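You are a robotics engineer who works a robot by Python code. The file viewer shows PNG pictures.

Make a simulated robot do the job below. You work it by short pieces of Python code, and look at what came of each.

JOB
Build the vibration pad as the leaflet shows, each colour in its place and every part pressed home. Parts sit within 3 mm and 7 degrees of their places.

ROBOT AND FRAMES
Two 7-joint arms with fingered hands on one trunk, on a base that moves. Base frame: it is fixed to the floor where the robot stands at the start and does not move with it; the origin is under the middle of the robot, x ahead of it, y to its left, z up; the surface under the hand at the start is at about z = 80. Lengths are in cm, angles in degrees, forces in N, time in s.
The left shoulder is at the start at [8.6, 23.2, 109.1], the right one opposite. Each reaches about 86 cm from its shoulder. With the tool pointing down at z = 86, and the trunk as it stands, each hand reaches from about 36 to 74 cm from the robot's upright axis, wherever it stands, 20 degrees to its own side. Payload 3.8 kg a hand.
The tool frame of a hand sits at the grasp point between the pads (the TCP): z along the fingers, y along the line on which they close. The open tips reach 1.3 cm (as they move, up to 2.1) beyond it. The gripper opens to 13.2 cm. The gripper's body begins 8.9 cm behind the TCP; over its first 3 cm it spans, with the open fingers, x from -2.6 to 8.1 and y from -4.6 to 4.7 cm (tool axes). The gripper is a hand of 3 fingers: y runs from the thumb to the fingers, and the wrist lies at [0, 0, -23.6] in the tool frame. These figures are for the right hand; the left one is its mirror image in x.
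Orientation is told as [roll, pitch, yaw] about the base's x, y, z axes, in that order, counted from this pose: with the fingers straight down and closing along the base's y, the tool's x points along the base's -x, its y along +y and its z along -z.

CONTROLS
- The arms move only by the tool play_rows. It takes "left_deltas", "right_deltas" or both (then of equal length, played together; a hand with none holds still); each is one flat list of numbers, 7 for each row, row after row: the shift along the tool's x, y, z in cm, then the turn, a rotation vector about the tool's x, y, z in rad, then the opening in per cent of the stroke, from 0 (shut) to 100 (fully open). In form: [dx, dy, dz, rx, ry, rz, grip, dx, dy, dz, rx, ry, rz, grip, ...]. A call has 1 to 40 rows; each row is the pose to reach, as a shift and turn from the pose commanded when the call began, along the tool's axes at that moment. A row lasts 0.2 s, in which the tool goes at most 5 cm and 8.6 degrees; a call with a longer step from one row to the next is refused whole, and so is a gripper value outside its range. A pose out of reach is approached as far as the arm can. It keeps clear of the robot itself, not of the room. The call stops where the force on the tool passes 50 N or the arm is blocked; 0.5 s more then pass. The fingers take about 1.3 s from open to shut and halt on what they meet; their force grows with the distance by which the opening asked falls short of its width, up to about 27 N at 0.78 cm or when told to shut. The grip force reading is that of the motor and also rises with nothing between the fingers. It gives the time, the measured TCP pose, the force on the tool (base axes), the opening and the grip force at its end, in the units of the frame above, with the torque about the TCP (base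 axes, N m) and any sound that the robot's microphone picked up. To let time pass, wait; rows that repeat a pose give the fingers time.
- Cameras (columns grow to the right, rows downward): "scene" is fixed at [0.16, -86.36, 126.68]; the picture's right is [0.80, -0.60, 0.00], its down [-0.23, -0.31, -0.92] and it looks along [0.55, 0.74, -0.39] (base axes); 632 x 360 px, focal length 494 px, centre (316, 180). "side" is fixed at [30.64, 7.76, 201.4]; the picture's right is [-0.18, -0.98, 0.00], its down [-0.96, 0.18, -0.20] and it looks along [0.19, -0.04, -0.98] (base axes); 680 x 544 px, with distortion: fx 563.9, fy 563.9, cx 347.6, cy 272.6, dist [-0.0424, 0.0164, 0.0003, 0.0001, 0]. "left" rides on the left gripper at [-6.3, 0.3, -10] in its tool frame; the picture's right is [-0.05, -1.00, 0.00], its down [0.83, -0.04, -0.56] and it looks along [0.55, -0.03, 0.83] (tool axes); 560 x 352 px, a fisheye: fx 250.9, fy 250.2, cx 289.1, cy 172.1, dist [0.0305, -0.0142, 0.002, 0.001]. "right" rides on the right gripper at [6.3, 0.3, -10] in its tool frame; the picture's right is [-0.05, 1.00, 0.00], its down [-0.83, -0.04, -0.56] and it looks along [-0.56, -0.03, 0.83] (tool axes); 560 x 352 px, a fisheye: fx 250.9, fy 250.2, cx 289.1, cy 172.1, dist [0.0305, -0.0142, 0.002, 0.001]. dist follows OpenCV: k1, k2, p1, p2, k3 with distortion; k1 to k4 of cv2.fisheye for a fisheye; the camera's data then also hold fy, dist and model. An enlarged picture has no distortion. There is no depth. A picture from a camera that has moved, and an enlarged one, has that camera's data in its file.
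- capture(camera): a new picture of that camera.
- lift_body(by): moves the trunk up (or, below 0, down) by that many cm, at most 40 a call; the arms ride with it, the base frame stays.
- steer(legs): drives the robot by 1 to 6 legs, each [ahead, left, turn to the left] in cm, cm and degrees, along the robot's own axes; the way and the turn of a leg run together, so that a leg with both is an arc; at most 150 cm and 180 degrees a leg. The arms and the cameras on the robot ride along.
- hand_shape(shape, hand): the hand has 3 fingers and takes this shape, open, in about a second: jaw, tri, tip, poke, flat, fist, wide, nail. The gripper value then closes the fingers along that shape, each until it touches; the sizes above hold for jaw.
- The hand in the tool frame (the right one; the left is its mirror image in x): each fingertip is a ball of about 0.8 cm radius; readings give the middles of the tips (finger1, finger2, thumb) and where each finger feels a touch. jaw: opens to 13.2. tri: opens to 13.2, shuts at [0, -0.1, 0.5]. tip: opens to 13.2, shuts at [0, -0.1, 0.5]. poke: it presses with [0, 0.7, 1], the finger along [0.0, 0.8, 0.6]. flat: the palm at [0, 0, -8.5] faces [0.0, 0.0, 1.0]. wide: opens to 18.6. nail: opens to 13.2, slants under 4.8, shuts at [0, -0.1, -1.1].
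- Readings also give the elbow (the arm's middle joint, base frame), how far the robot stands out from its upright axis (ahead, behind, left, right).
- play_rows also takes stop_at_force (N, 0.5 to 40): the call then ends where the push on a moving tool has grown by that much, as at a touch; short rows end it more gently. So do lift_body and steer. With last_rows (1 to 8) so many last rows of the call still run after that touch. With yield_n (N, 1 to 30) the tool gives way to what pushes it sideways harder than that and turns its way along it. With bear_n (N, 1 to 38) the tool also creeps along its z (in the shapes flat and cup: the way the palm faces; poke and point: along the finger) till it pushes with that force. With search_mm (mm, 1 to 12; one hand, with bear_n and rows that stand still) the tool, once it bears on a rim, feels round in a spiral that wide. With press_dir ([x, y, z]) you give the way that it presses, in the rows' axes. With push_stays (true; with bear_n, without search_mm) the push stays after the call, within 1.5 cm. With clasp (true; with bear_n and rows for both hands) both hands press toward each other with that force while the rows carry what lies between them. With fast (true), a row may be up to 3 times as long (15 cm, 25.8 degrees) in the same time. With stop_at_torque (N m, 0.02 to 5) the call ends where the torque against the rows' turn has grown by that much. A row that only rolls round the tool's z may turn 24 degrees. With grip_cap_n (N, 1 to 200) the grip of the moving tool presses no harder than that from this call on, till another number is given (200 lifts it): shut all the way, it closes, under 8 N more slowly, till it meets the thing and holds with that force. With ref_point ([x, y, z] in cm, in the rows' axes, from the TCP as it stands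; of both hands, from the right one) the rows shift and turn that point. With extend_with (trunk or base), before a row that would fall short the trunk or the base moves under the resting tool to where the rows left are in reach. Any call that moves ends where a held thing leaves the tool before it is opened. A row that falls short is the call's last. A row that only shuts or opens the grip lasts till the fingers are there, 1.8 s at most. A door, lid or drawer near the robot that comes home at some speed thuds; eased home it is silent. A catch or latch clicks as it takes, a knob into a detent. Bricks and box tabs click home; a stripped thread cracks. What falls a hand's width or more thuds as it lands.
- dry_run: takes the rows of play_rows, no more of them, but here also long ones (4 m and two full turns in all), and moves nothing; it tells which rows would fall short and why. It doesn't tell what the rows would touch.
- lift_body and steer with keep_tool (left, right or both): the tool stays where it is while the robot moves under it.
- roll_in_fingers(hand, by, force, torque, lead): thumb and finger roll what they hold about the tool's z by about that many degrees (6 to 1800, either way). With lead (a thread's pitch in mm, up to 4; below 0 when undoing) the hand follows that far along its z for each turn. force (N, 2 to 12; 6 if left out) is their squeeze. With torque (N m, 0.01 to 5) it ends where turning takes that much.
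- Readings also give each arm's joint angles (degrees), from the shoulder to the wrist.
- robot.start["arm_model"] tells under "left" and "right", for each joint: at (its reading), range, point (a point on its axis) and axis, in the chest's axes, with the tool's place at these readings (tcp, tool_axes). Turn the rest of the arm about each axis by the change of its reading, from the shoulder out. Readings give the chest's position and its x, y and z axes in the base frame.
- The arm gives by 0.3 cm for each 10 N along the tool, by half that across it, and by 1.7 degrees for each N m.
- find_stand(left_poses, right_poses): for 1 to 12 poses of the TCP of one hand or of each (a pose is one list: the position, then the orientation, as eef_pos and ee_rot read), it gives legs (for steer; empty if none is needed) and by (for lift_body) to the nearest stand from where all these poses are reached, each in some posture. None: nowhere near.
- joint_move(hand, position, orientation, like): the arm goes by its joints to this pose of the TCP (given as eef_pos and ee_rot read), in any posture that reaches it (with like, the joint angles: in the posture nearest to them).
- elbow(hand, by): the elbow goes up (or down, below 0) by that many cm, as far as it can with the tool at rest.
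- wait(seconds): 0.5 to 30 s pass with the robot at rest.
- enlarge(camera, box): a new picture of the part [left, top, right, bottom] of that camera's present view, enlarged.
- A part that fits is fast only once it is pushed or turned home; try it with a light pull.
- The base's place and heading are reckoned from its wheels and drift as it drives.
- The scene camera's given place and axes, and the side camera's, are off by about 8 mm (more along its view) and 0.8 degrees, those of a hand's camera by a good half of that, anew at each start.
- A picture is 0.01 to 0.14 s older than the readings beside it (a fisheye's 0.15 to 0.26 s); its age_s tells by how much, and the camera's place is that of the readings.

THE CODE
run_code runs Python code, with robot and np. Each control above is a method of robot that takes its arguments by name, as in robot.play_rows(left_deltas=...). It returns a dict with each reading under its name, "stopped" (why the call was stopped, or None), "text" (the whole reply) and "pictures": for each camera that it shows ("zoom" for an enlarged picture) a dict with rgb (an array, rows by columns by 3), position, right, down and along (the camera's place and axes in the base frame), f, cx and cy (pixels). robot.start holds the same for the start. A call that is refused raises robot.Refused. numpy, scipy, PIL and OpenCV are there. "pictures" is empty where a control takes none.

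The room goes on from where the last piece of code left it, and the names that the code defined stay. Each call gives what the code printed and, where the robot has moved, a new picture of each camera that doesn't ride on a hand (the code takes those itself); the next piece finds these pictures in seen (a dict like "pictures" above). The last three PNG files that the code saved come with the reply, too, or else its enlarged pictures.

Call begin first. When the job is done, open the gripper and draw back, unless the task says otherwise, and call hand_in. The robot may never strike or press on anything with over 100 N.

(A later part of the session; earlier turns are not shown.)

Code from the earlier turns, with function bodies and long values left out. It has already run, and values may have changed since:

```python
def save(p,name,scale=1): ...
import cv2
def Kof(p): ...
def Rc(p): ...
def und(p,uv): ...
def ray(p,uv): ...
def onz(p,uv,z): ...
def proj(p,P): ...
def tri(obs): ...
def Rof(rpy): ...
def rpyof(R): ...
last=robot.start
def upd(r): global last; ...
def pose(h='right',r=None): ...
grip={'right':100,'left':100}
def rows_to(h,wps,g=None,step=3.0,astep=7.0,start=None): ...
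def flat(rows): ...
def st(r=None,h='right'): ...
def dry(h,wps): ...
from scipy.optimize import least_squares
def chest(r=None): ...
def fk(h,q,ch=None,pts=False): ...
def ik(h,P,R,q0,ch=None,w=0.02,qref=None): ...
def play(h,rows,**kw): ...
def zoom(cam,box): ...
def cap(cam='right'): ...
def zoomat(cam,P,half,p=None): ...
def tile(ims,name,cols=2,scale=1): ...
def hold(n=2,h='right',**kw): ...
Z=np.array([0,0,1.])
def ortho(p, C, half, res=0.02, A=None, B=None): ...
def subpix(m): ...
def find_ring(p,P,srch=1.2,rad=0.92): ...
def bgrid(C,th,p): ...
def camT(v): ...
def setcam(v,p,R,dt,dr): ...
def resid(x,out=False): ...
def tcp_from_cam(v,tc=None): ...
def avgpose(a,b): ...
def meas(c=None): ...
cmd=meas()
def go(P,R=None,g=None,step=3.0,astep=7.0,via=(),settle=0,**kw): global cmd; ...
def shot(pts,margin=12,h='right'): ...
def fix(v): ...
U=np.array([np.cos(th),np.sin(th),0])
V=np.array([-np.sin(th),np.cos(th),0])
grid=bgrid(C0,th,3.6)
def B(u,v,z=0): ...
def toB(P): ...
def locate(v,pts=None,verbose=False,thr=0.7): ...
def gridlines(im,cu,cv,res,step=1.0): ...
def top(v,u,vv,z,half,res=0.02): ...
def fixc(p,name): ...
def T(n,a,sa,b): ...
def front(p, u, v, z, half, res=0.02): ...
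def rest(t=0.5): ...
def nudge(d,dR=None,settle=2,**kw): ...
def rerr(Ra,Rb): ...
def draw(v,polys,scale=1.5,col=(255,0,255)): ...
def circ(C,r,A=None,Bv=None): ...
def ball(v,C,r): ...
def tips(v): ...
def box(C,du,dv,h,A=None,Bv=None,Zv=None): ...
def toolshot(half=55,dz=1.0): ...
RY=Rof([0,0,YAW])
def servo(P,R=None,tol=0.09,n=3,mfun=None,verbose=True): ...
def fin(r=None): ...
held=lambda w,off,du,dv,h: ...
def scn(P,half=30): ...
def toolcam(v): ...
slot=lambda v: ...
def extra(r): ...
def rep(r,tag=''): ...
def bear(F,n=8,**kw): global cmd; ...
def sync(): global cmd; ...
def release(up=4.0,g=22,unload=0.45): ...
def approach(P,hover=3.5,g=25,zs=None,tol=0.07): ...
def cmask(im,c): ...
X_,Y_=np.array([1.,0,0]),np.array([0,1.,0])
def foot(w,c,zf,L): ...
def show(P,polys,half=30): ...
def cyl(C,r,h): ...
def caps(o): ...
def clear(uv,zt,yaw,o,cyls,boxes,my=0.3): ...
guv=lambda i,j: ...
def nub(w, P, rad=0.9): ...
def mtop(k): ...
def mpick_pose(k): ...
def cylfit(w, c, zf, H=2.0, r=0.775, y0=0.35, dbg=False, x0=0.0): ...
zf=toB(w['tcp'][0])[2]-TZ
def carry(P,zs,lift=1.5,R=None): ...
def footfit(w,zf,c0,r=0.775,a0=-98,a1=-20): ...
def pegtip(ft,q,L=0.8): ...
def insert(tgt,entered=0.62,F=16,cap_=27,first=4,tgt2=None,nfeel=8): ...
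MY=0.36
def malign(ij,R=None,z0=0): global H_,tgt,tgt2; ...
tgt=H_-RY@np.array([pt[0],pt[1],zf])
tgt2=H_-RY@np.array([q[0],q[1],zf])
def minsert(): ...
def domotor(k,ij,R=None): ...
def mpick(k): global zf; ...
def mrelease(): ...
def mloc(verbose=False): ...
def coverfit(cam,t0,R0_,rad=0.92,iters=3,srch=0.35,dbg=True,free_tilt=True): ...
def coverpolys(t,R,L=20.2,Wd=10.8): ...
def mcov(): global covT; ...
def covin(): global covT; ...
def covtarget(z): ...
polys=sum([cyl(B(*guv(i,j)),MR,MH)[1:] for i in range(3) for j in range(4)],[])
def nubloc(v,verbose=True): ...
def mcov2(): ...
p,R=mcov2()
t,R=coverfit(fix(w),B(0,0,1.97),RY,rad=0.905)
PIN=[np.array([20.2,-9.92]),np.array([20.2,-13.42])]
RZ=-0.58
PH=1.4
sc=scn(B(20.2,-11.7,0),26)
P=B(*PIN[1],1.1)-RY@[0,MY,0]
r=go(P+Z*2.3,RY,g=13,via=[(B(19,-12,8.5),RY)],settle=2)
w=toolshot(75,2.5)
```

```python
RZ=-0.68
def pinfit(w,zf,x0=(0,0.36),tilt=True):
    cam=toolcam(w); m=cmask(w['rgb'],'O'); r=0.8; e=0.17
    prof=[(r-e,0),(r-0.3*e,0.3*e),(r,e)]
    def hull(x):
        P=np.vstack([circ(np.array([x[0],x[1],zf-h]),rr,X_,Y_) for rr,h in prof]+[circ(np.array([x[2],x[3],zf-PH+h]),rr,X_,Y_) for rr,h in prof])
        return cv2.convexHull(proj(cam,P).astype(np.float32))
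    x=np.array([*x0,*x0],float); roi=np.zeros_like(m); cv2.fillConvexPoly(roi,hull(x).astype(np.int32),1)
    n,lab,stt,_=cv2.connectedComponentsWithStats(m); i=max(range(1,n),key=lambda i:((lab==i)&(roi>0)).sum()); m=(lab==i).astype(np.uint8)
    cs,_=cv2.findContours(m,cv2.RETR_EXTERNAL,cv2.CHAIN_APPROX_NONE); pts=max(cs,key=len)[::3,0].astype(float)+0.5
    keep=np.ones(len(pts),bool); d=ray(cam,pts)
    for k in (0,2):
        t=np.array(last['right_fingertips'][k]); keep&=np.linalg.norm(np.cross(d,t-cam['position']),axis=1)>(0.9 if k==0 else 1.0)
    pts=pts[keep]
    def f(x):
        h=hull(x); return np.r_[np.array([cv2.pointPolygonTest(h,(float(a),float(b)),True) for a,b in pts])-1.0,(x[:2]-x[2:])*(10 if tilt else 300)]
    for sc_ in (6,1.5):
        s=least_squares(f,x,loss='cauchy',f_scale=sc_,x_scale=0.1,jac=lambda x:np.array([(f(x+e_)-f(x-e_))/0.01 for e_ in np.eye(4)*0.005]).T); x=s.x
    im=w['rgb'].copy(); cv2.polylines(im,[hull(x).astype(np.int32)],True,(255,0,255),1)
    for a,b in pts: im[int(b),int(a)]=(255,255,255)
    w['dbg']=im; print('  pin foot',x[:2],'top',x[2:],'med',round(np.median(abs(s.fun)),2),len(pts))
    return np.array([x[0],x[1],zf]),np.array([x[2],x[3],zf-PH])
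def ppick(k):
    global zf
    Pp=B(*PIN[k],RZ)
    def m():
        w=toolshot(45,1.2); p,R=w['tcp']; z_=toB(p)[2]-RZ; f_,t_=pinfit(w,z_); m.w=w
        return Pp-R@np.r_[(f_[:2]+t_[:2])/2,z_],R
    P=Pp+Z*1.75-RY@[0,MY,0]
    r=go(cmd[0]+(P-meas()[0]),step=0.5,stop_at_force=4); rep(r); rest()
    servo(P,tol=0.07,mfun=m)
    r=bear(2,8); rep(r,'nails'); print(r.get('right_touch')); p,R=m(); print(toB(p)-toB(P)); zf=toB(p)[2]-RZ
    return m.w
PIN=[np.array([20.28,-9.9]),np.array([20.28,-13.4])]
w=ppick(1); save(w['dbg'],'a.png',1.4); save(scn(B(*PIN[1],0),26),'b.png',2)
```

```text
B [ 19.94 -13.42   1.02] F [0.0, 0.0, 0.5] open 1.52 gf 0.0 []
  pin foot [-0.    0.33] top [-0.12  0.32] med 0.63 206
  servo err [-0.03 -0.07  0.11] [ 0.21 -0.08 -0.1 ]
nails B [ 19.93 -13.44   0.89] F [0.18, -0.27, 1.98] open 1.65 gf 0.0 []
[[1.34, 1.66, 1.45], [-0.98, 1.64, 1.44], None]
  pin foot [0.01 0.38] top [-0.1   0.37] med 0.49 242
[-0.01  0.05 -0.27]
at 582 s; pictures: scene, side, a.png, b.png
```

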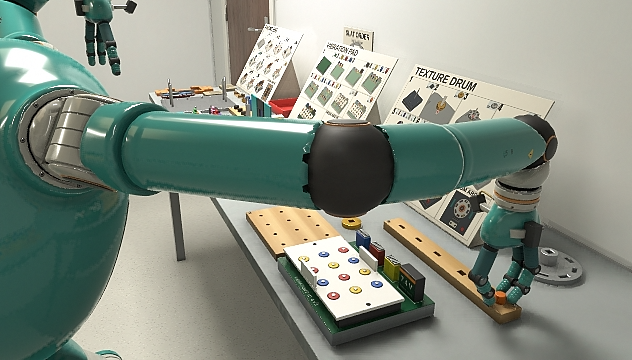

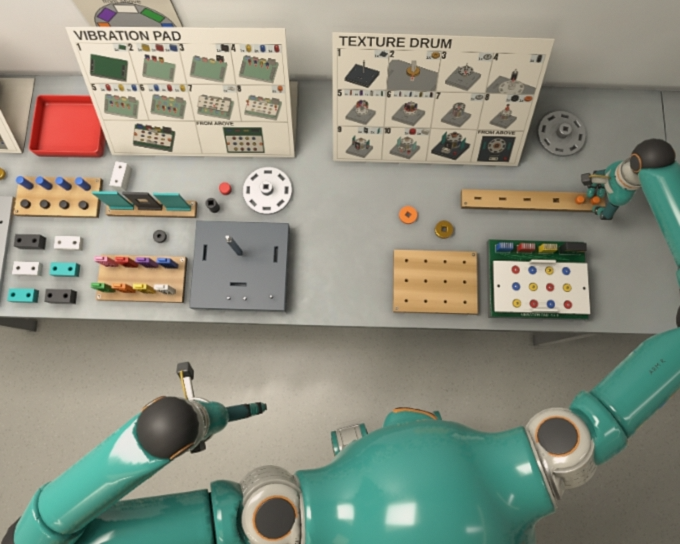

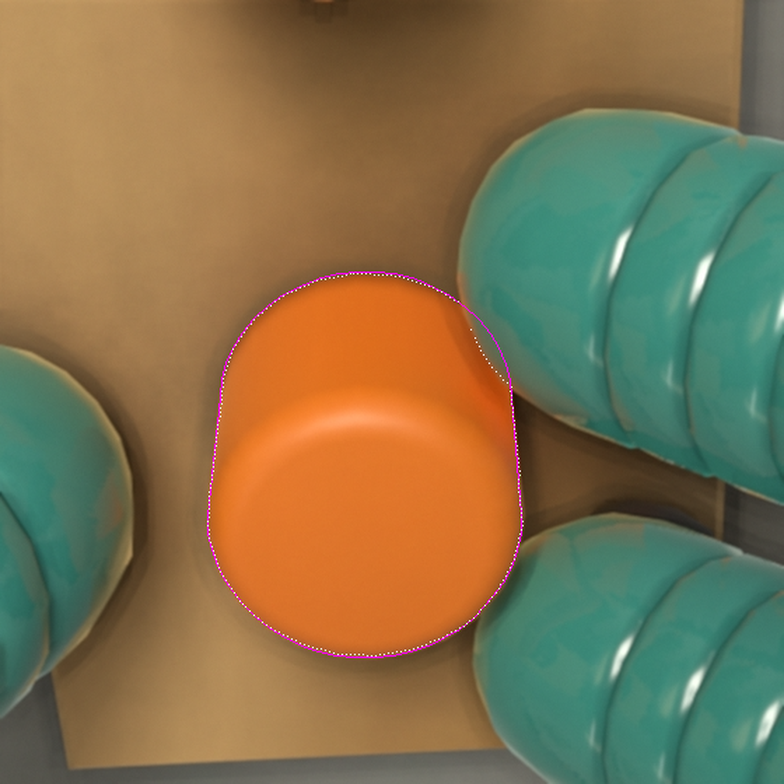

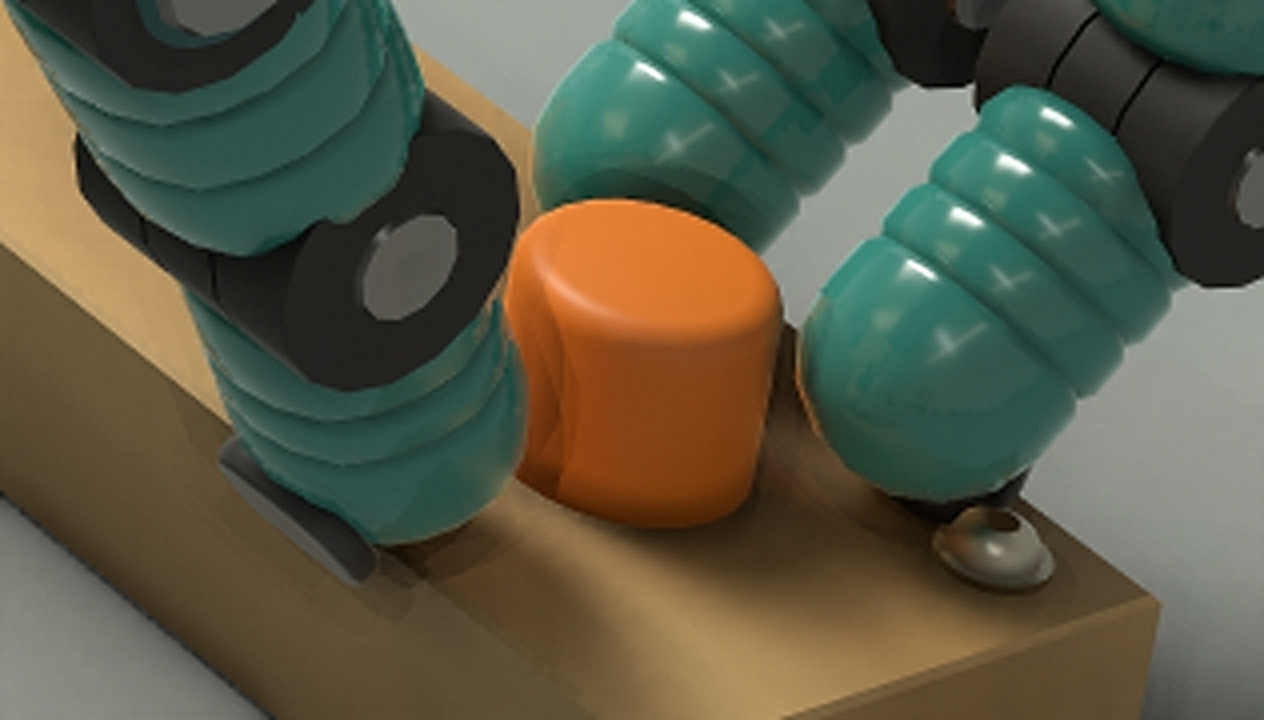

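```python
RZ=-0.62; PH=1.5
def pclose():
    global zf
    for i in range(3):
        r=nudge(Z*0.1,settle=2); 
        if not r.get('right_touch'): break
    rep(r); zf=toB(meas()[0])[2]-RZ; print('zf',zf)
    grip['right']=0; r=hold(3,grip_cap_n=10); rep(r,'grip'); print(r.get('right_touch'))
    w=toolshot(45,1); pinfit(w,zf); return w
w=pclose(); save(w['dbg'],'a.png',1.4); save(scn(B(*PIN[1],0),26),'b.png',2)
```

```text
B [ 19.78 -13.48   0.84] F [-0.21, 0.27, 0.18] open 1.66 gf 0.0 []
zf 1.4398509649247826
grip B [ 19.78 -13.48   0.85] F [0.0, 0.08, -0.03] open 0.6 gf 8.3 []
[[0.56, 0.75, 0.44], [-0.69, 0.73, 0.56], [-0.02, -0.47, 0.34]]
  pin foot [0.09 0.38] top [0.09 0.41] med 0.41 120
at 585 s; pictures: scene, side, a.png, b.png
```

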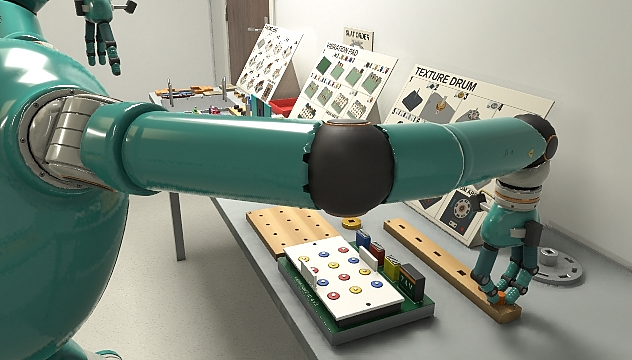

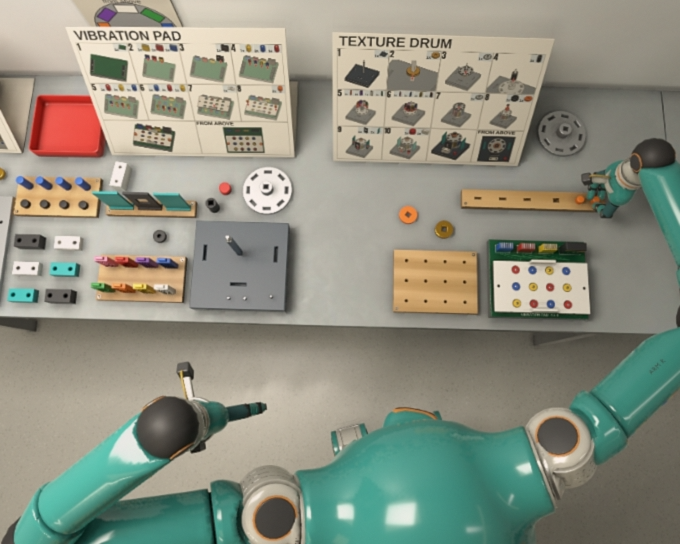

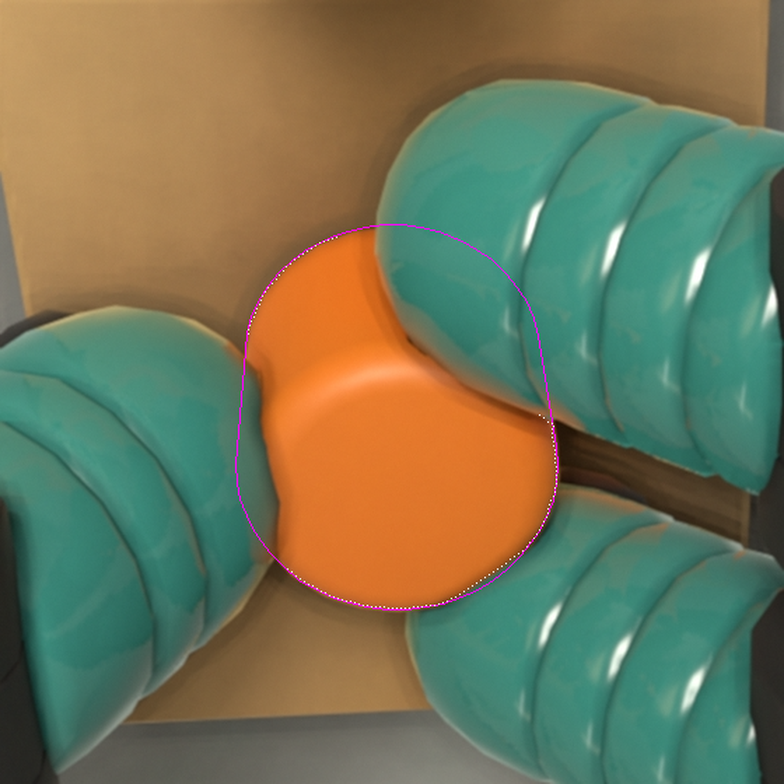

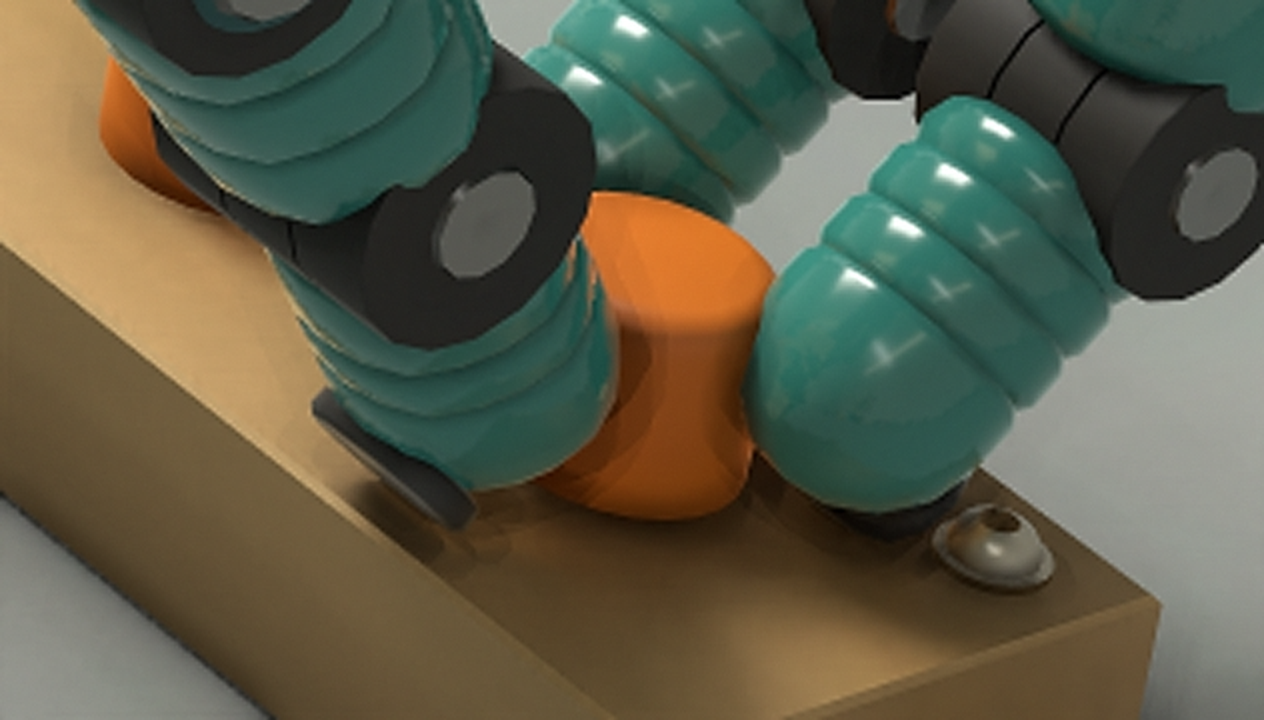

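```python
zf=1.53; CZ=1.98
HP=B(0.01,-9.08,CZ)
carry(HP-RY@[0,0.38,0]+Z*(zf+2.2),8.5,lift=2.2)
def mnub():
    w=shot(grid+Z*2.2,15); return nubloc(w,False)
w=toolshot(45,1); ft,tp=pinfit(w,zf); save(w['dbg'],'b.png',1.2)
pt=pegtip(ft,tp,1.3); print(pt)
p,R=mnub(); print(toB(p))
show(HP+Z,cyl(p+R@ft,0.8,PH)+[circ(p+R@pt,0.25),circ(HP,0.33)],22)
```

```text
lift B [ 19.8  -13.36   3.08] F [0.5, -0.3, -0.2] open 0.71 gf 10.3 []
carry B [-0.36 -9.    5.61] F [-0.1, 0.24, -0.68] open 0.63 gf 9.9 []
  pin foot [0.09 0.5 ] top [0.01 0.43] med 0.92 130
[0.16 0.56 2.83]
[-0.34 -8.97  5.64]
at 590 s; pictures: scene, side, b.png, a.png
```

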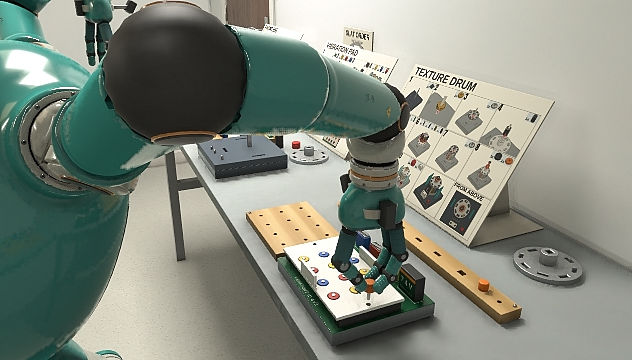

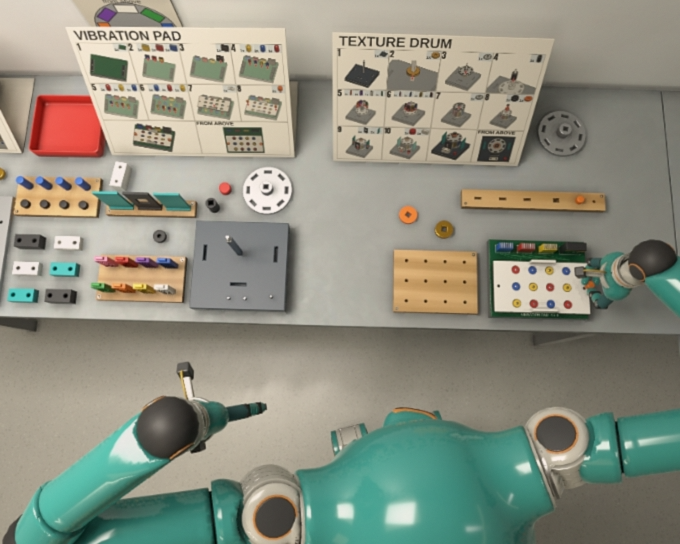

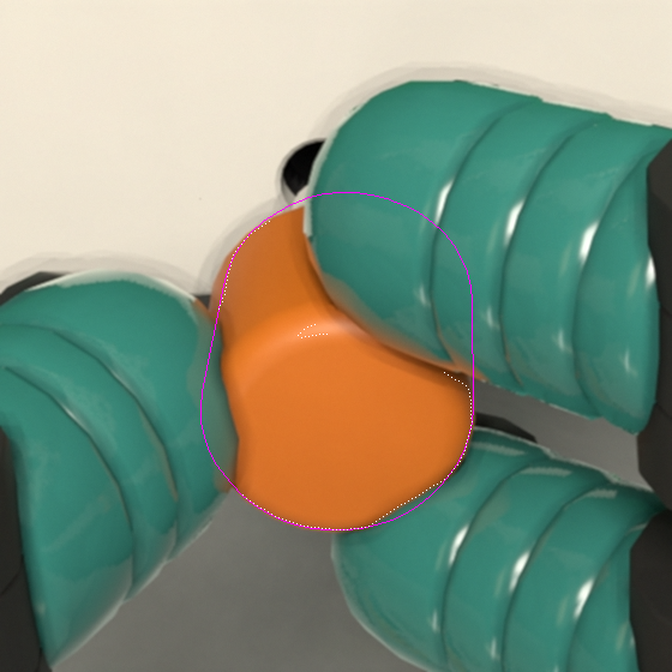

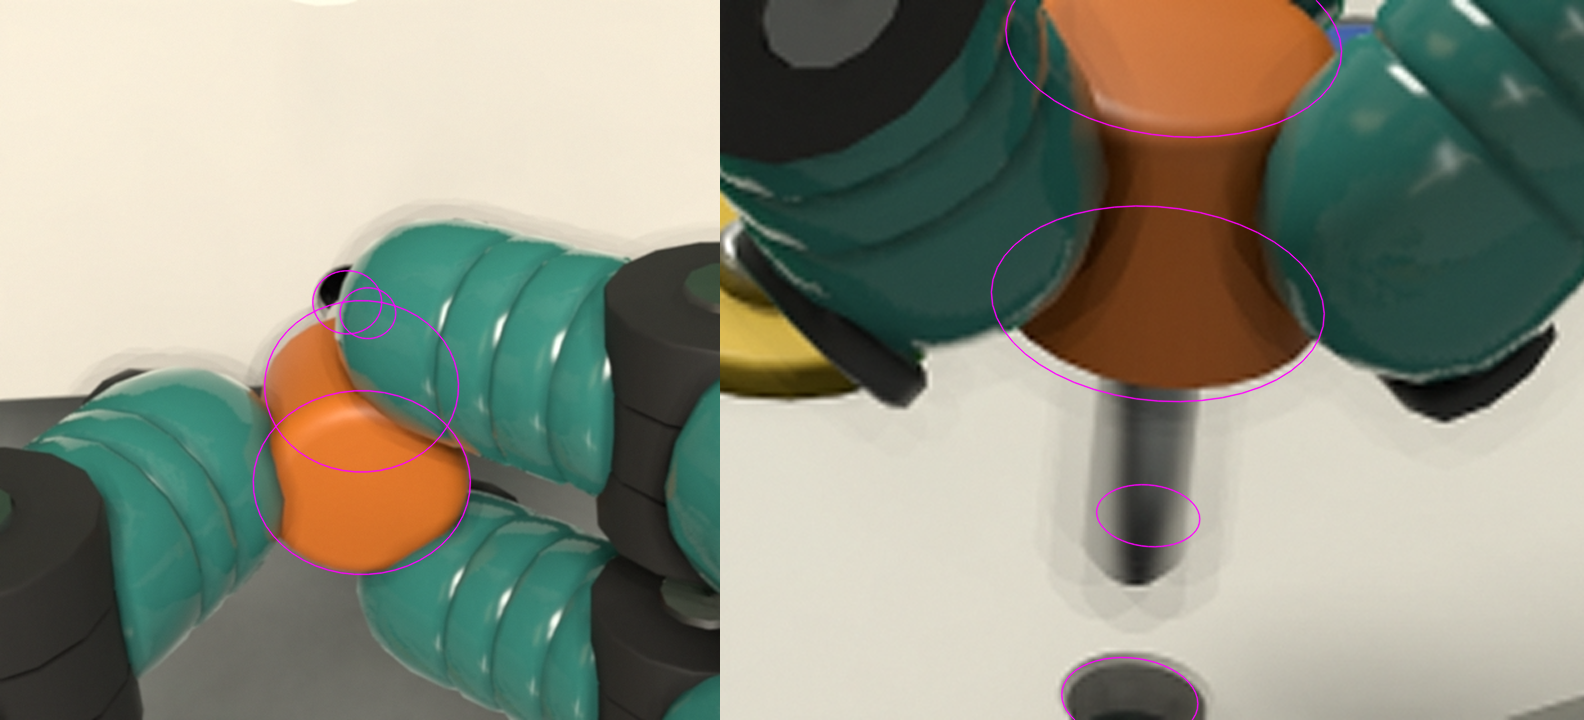

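```python
def palign():
    global tgt,tgt2,ft,pt
    w=toolshot(45,1); _,tp=pinfit(w,zf); f_=footfit(w,zf-0.08,tp,r=0.775); save(w['fdbg'],'b.png',1.5)
    ft=np.r_[f_[:2],zf]; pt=pegtip(ft,tp,1.6); pt[:2]=(pt[:2]+ft[:2])/2; print('  top',tp,'foot',ft,'tip',pt)
    tgt=HP-RY@np.r_[pt[:2],zf]; tgt2=HP-RY@np.r_[(tp[:2]+ft[:2])/2,zf]
    p,R=servo(tgt+Z*1.85,RY,tol=0.05,n=4,mfun=mnub)
    show(HP+Z*0.3,cyl(p+R@ft,0.8,PH)+[circ(p+R@pt,0.25),circ(HP,0.33)],22)
HP=B(0.02,-9.09,CZ)
palign()
```

```text
pin foot [0.09 0.5 ] top [0.01 0.43] med 1.04 133
  top [0.01 0.43 0.03] foot [0.03 0.4  1.53] tip [0.04 0.38 3.13]
  servo err [-0.02 -0.16 -0.28] [-0.05 -0.04  0.24]
  servo err [ 0.06  0.03 -0.08] [ 0.01 -0.03  0.22]
  servo err [0.01 0.05 0.06] [ 0.05 -0.07  0.2 ]
  servo err [-0.    0.05  0.05] [ 0.05 -0.06  0.2 ]
  servo err [ 0.05 -0.07  0.07] [-0.07 -0.01  0.2 ]
at 595 s; pictures: scene, side, b.png, a.png
```

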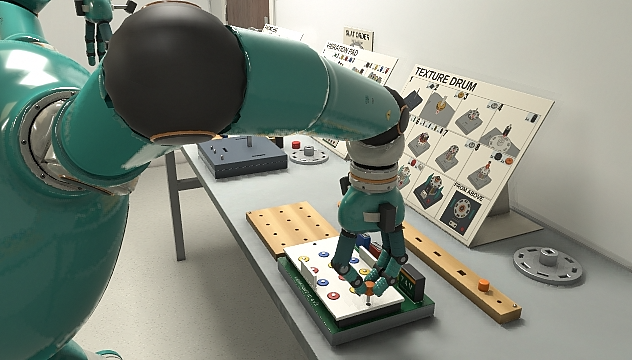

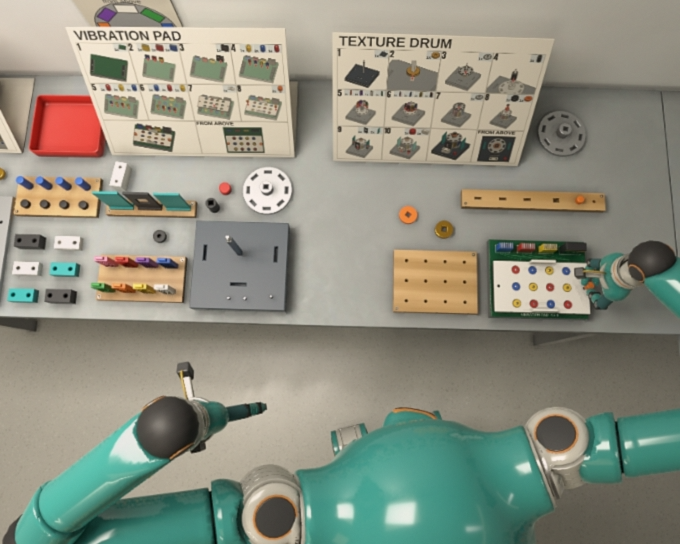

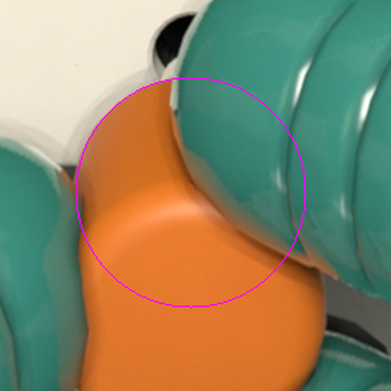

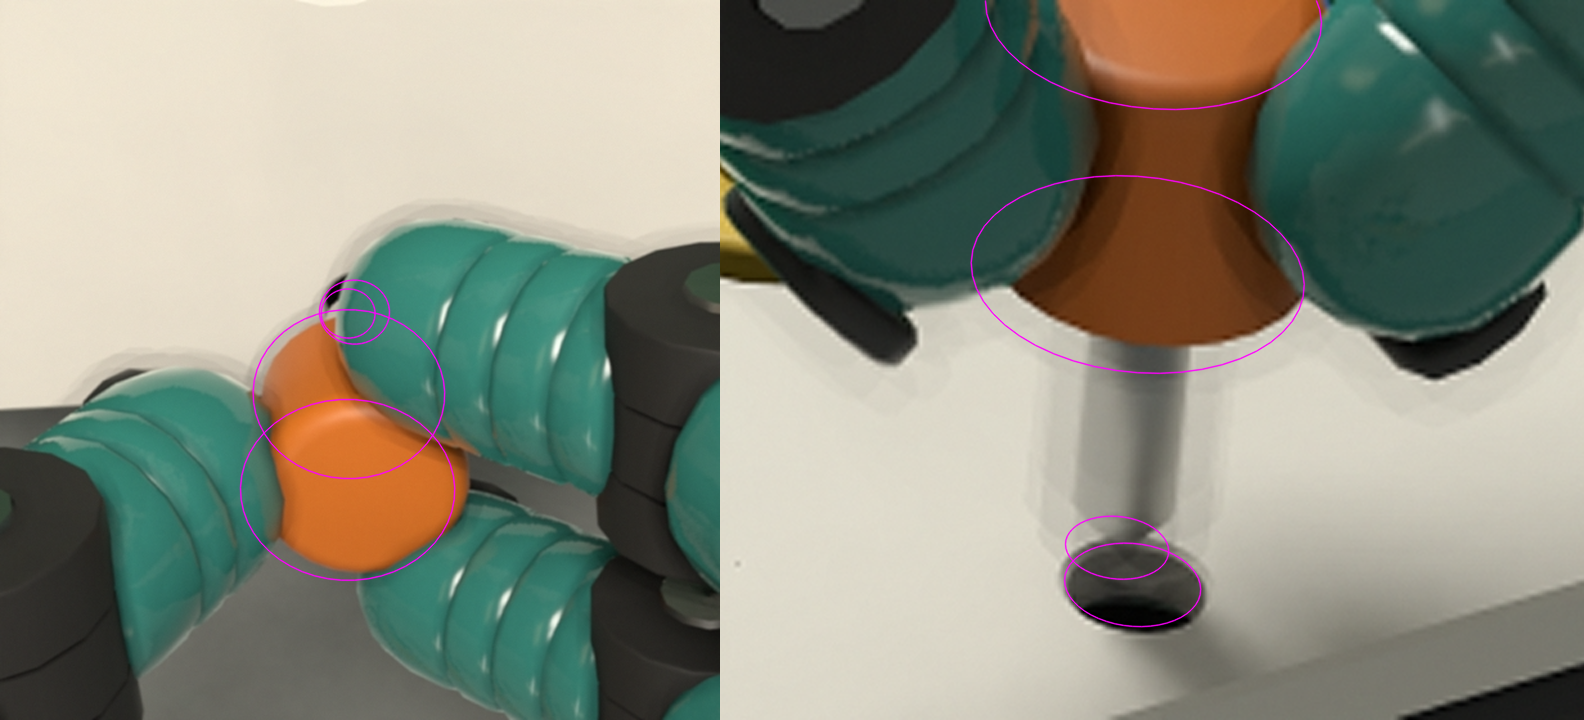

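```python
r=bear(3,16); rep(r); p,R=mnub(); print(toB(p)-toB(tgt))
show(HP+Z*0.3,cyl(HP,0.8,PH),22)
```

```text
B [-0.39 -9.04  4.45] F [0.13, -0.22, 1.31] open 0.63 gf 10.1 []
[-0.05  0.05  0.87]
at 599 s; pictures: scene, side, a.png
```

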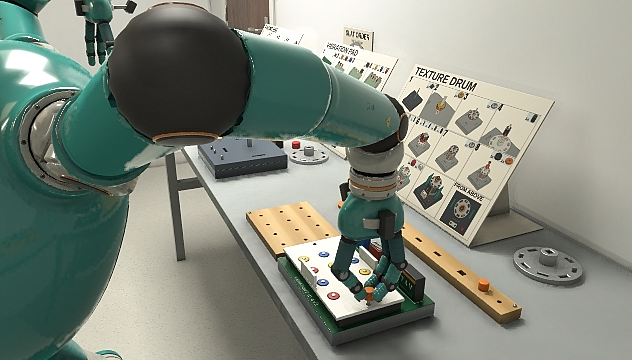

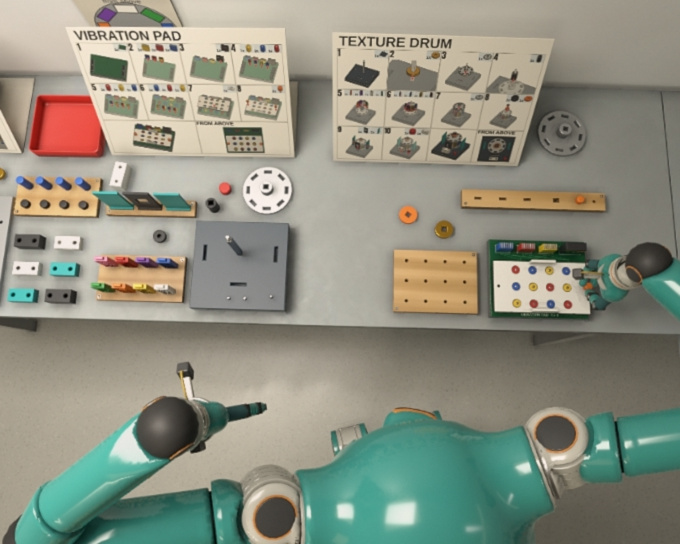

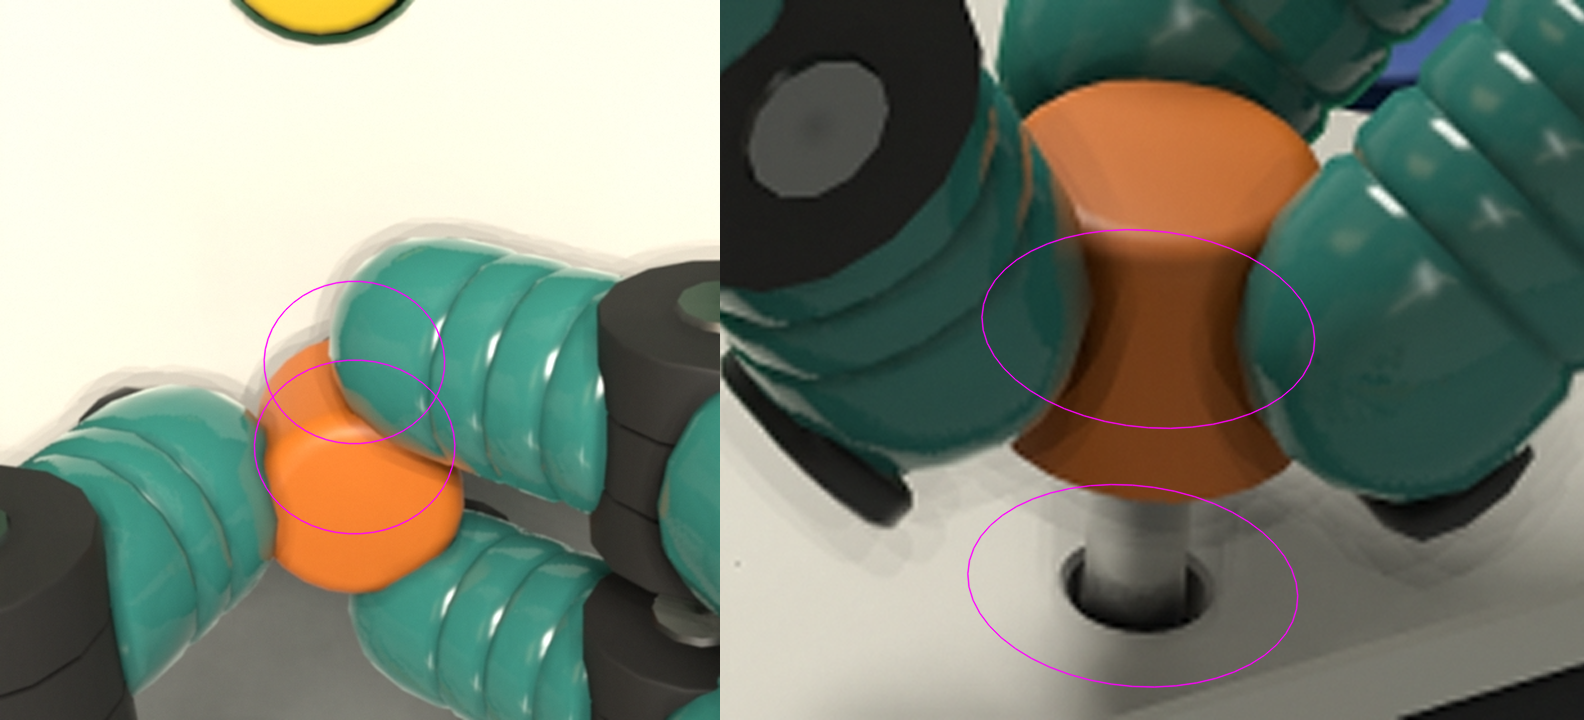

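```python
r=hold(1,grip_cap_n=20)
r=bear(6,10); rep(r); p,R=mnub(); d=toB(p)-toB(tgt); print(d)
if d[2]<0.75:
    r=bear(13,12); rep(r); print(r.get('right_touch')); p,R=mnub(); d=toB(p)-toB(tgt); print(d)
show(HP+Z*0.3,cyl(HP,0.8,PH),22)
```

```text
B [-0.3  -9.1   4.05] F [0.2, -0.19, 3.48] open 0.56 gf 19.4 []
[-0.04  0.03  0.43]
 B [-0.42 -9.21  3.29] F [-1.03, -0.23, 9.61] open 0.61 gf 19.9 ['heard: snap']
[[0.82, 0.77, 0.41], [-0.68, 0.86, 0.69], [0.02, -0.42, 0.41]]
[-0.07  0.03 -0.24]
at 604 s; pictures: scene, side, a.png
```

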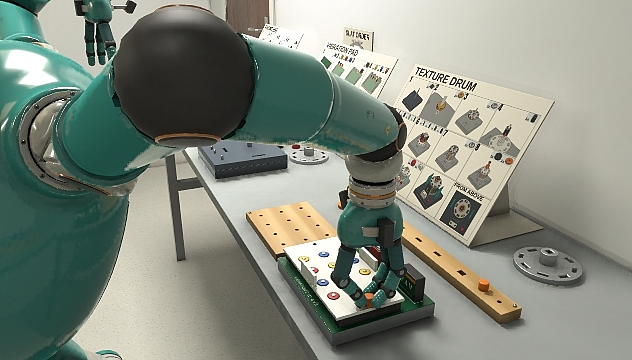

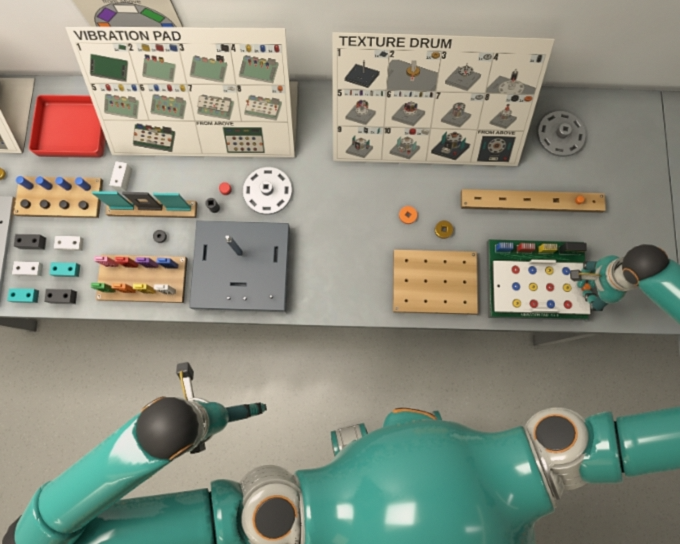

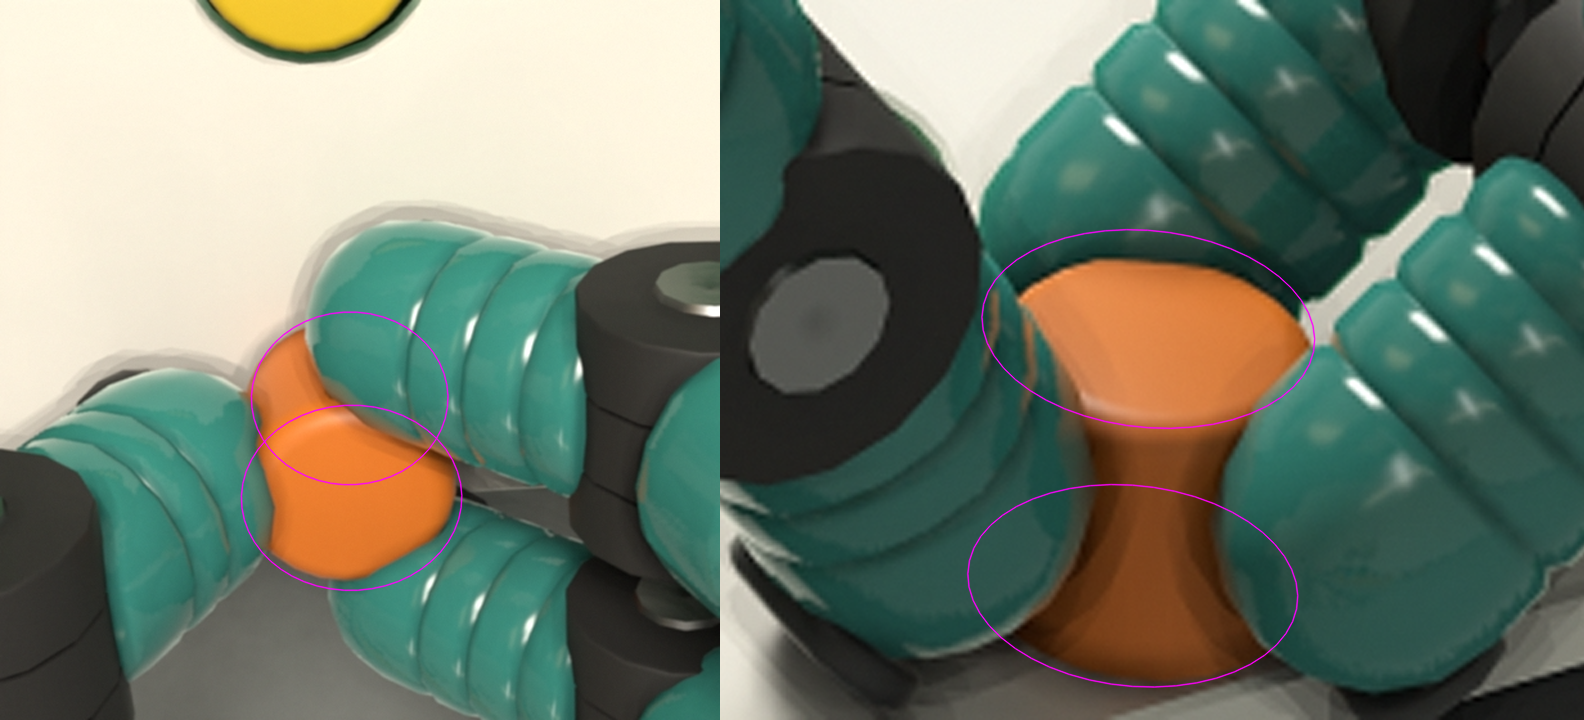

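```python
r=nudge(Z*0.7,settle=2); rep(r)
grip['right']=14; r=hold(2); print(r.get('right_touch'))
r=nudge(Z*4.5,step=1,settle=1); rep(r); sync()
save(draw(scn(HP+Z*0.5,22),cyl(HP,0.8,PH),1.5),'c.png')
P=B(*PIN[0],1.1)-RY@[0,MY,0]
r=go(P+Z*2.3,RY,g=13,via=[(B(0,-10,8.5),RY),(B(19.9,-10,8.5),RY)],settle=2); rest(); rep(r)
servo(P+Z*2.3,tol=0.15,n=1)
w=ppick(0)
w=pclose(); save(w['dbg'],'a.png',1.2)
```

```text
B [-0.31 -9.02  3.39] F [-1.31, 0.79, -0.62] open 0.44 gf 14.3 []
None
 B [-0.38 -9.09  7.95] F [0.2, 0.8, -0.2] open 1.94 gf 0.1 []
 B [ 19.84 -10.08   3.47] F [0.3, 0.17, -0.38] open 1.63 gf 0.0 []
  servo err [ 0.12  0.11 -0.08] [-0.01 -0.06  0.01]
 B [ 20.16 -10.03   1.03] F [0.9, 0.5, 0.6] open 1.63 gf 0.1 []
  pin foot [0.05 0.06] top [0.07 0.06] med 0.73 235
  servo err [-0.3   0.06  0.1 ] [-0.07 -0.06  0.01]
  pin foot [0.02 0.38] top [0.02 0.37] med 0.55 196
  servo err [ 0.01  0.02 -0.05] [-0.02 -0.09  0.07]
nails B [19.94 -9.95  0.71] F [0.12, -0.08, 0.52] open 1.66 gf 0.1 []
[[1.11, 1.54, 1.4], [-1.26, 1.36, 1.39], None]
  pin foot [-0.01  0.36] top [0.   0.35] med 0.61 219
[ 0.    0.   -0.39]
 B [19.94 -9.82  0.91] F [-0.05, 0.23, 0.08] open 1.76 gf 0.1 []
zf 1.5029505739447258
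grip B [19.94 -9.84  0.91] F [0.17, 0.01, 0.34] open 0.5 gf 7.4 []
[[0.62, 0.69, 0.5], [-0.73, 0.76, 0.48], [-0.09, -0.45, 0.46]]
  pin foot [-0.02  0.36] top [-0.04  0.37] med 0.48 124
at 619 s; pictures: scene, side, c.png, a.png
```

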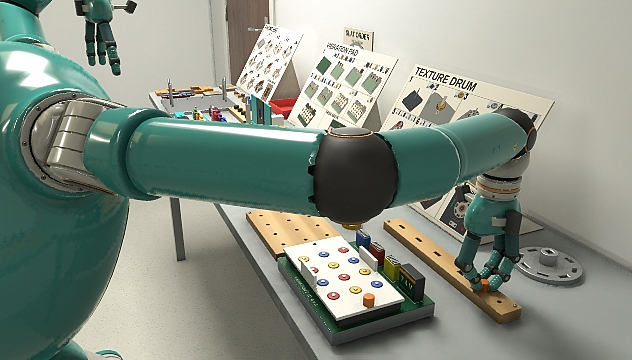

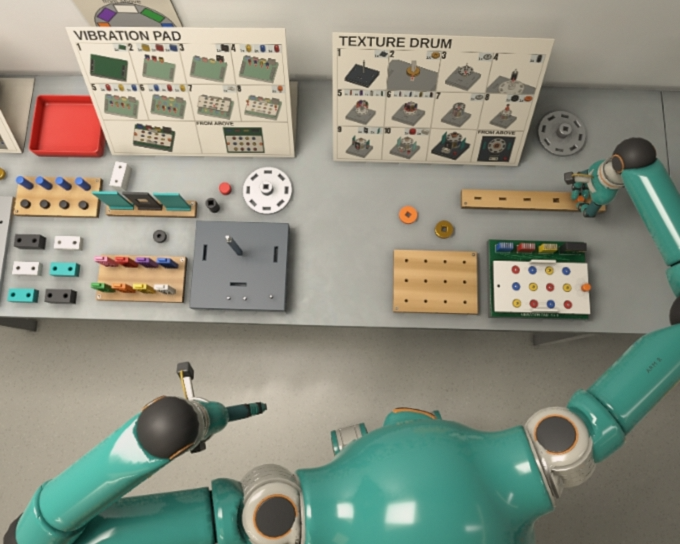

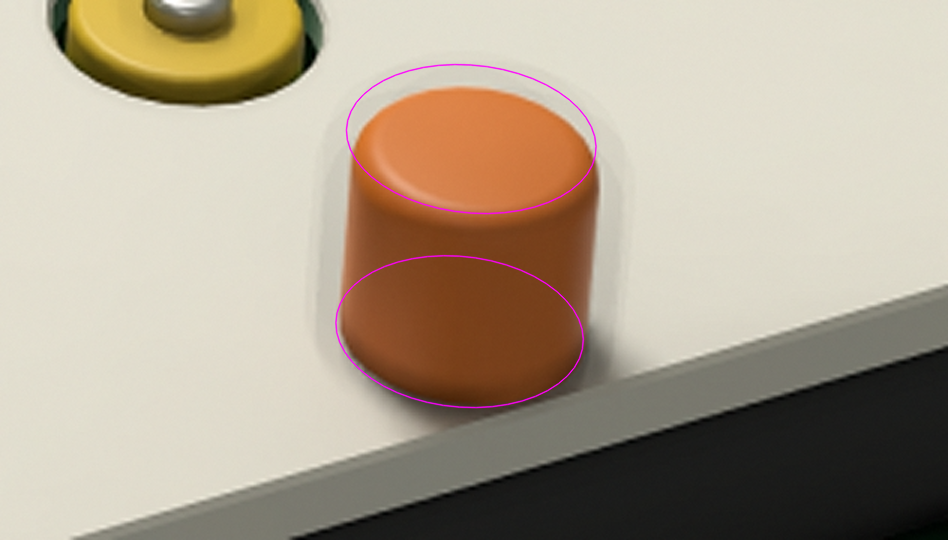

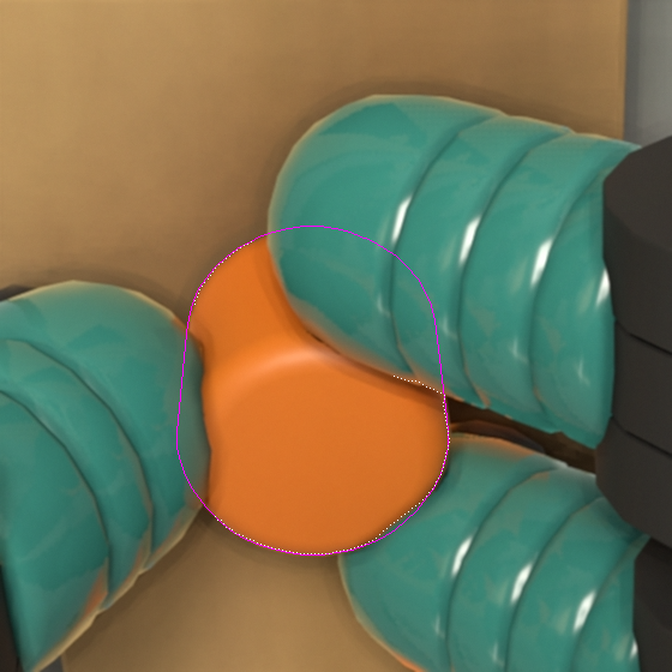

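```python
HP=B(0.02,9.11,CZ)
carry(HP-RY@[0,0.38,0]+Z*(zf+2.3),9,lift=2.2)
def mnub():
    w=shot(grid+Z*2.2,15); return nubloc(w,True)
palign()
```

```text
lift B [ 19.98 -10.1    3.09] F [0.6, -0.9, -0.4] open 0.47 gf 9.6 []
carry B [-0.46  9.1   5.88] F [0.1, -0.04, -0.38] open 0.46 gf 10.0 []
  pin foot [-0.02  0.39] top [-0.05  0.37] med 0.95 141
  top [-0.05  0.37  0.  ] foot [-0.05  0.34  1.5 ] tip [-0.05  0.32  3.1 ]
  nubs 8 corr [0.01 0.03 0.02] [-0.03 -0.11 -0.06] rms px 0.83
  servo err [ 0.17 -0.01 -0.57] [-0.07  0.05  0.08]
  nubs 9 corr [ 0.   -0.02 -0.03] [ 0.07 -0.13 -0.02] rms px 0.81
  servo err [-0.03 -0.05  0.12] [-0.07  0.07  0.09]
  nubs 9 corr [-0.04 -0.   -0.01] [ 0.04 -0.07 -0.13] rms px 0.82
  servo err [-0.02  0.04  0.01] [-0.06  0.03  0.21]
at 628 s; pictures: scene, side, b.png, a.png
```

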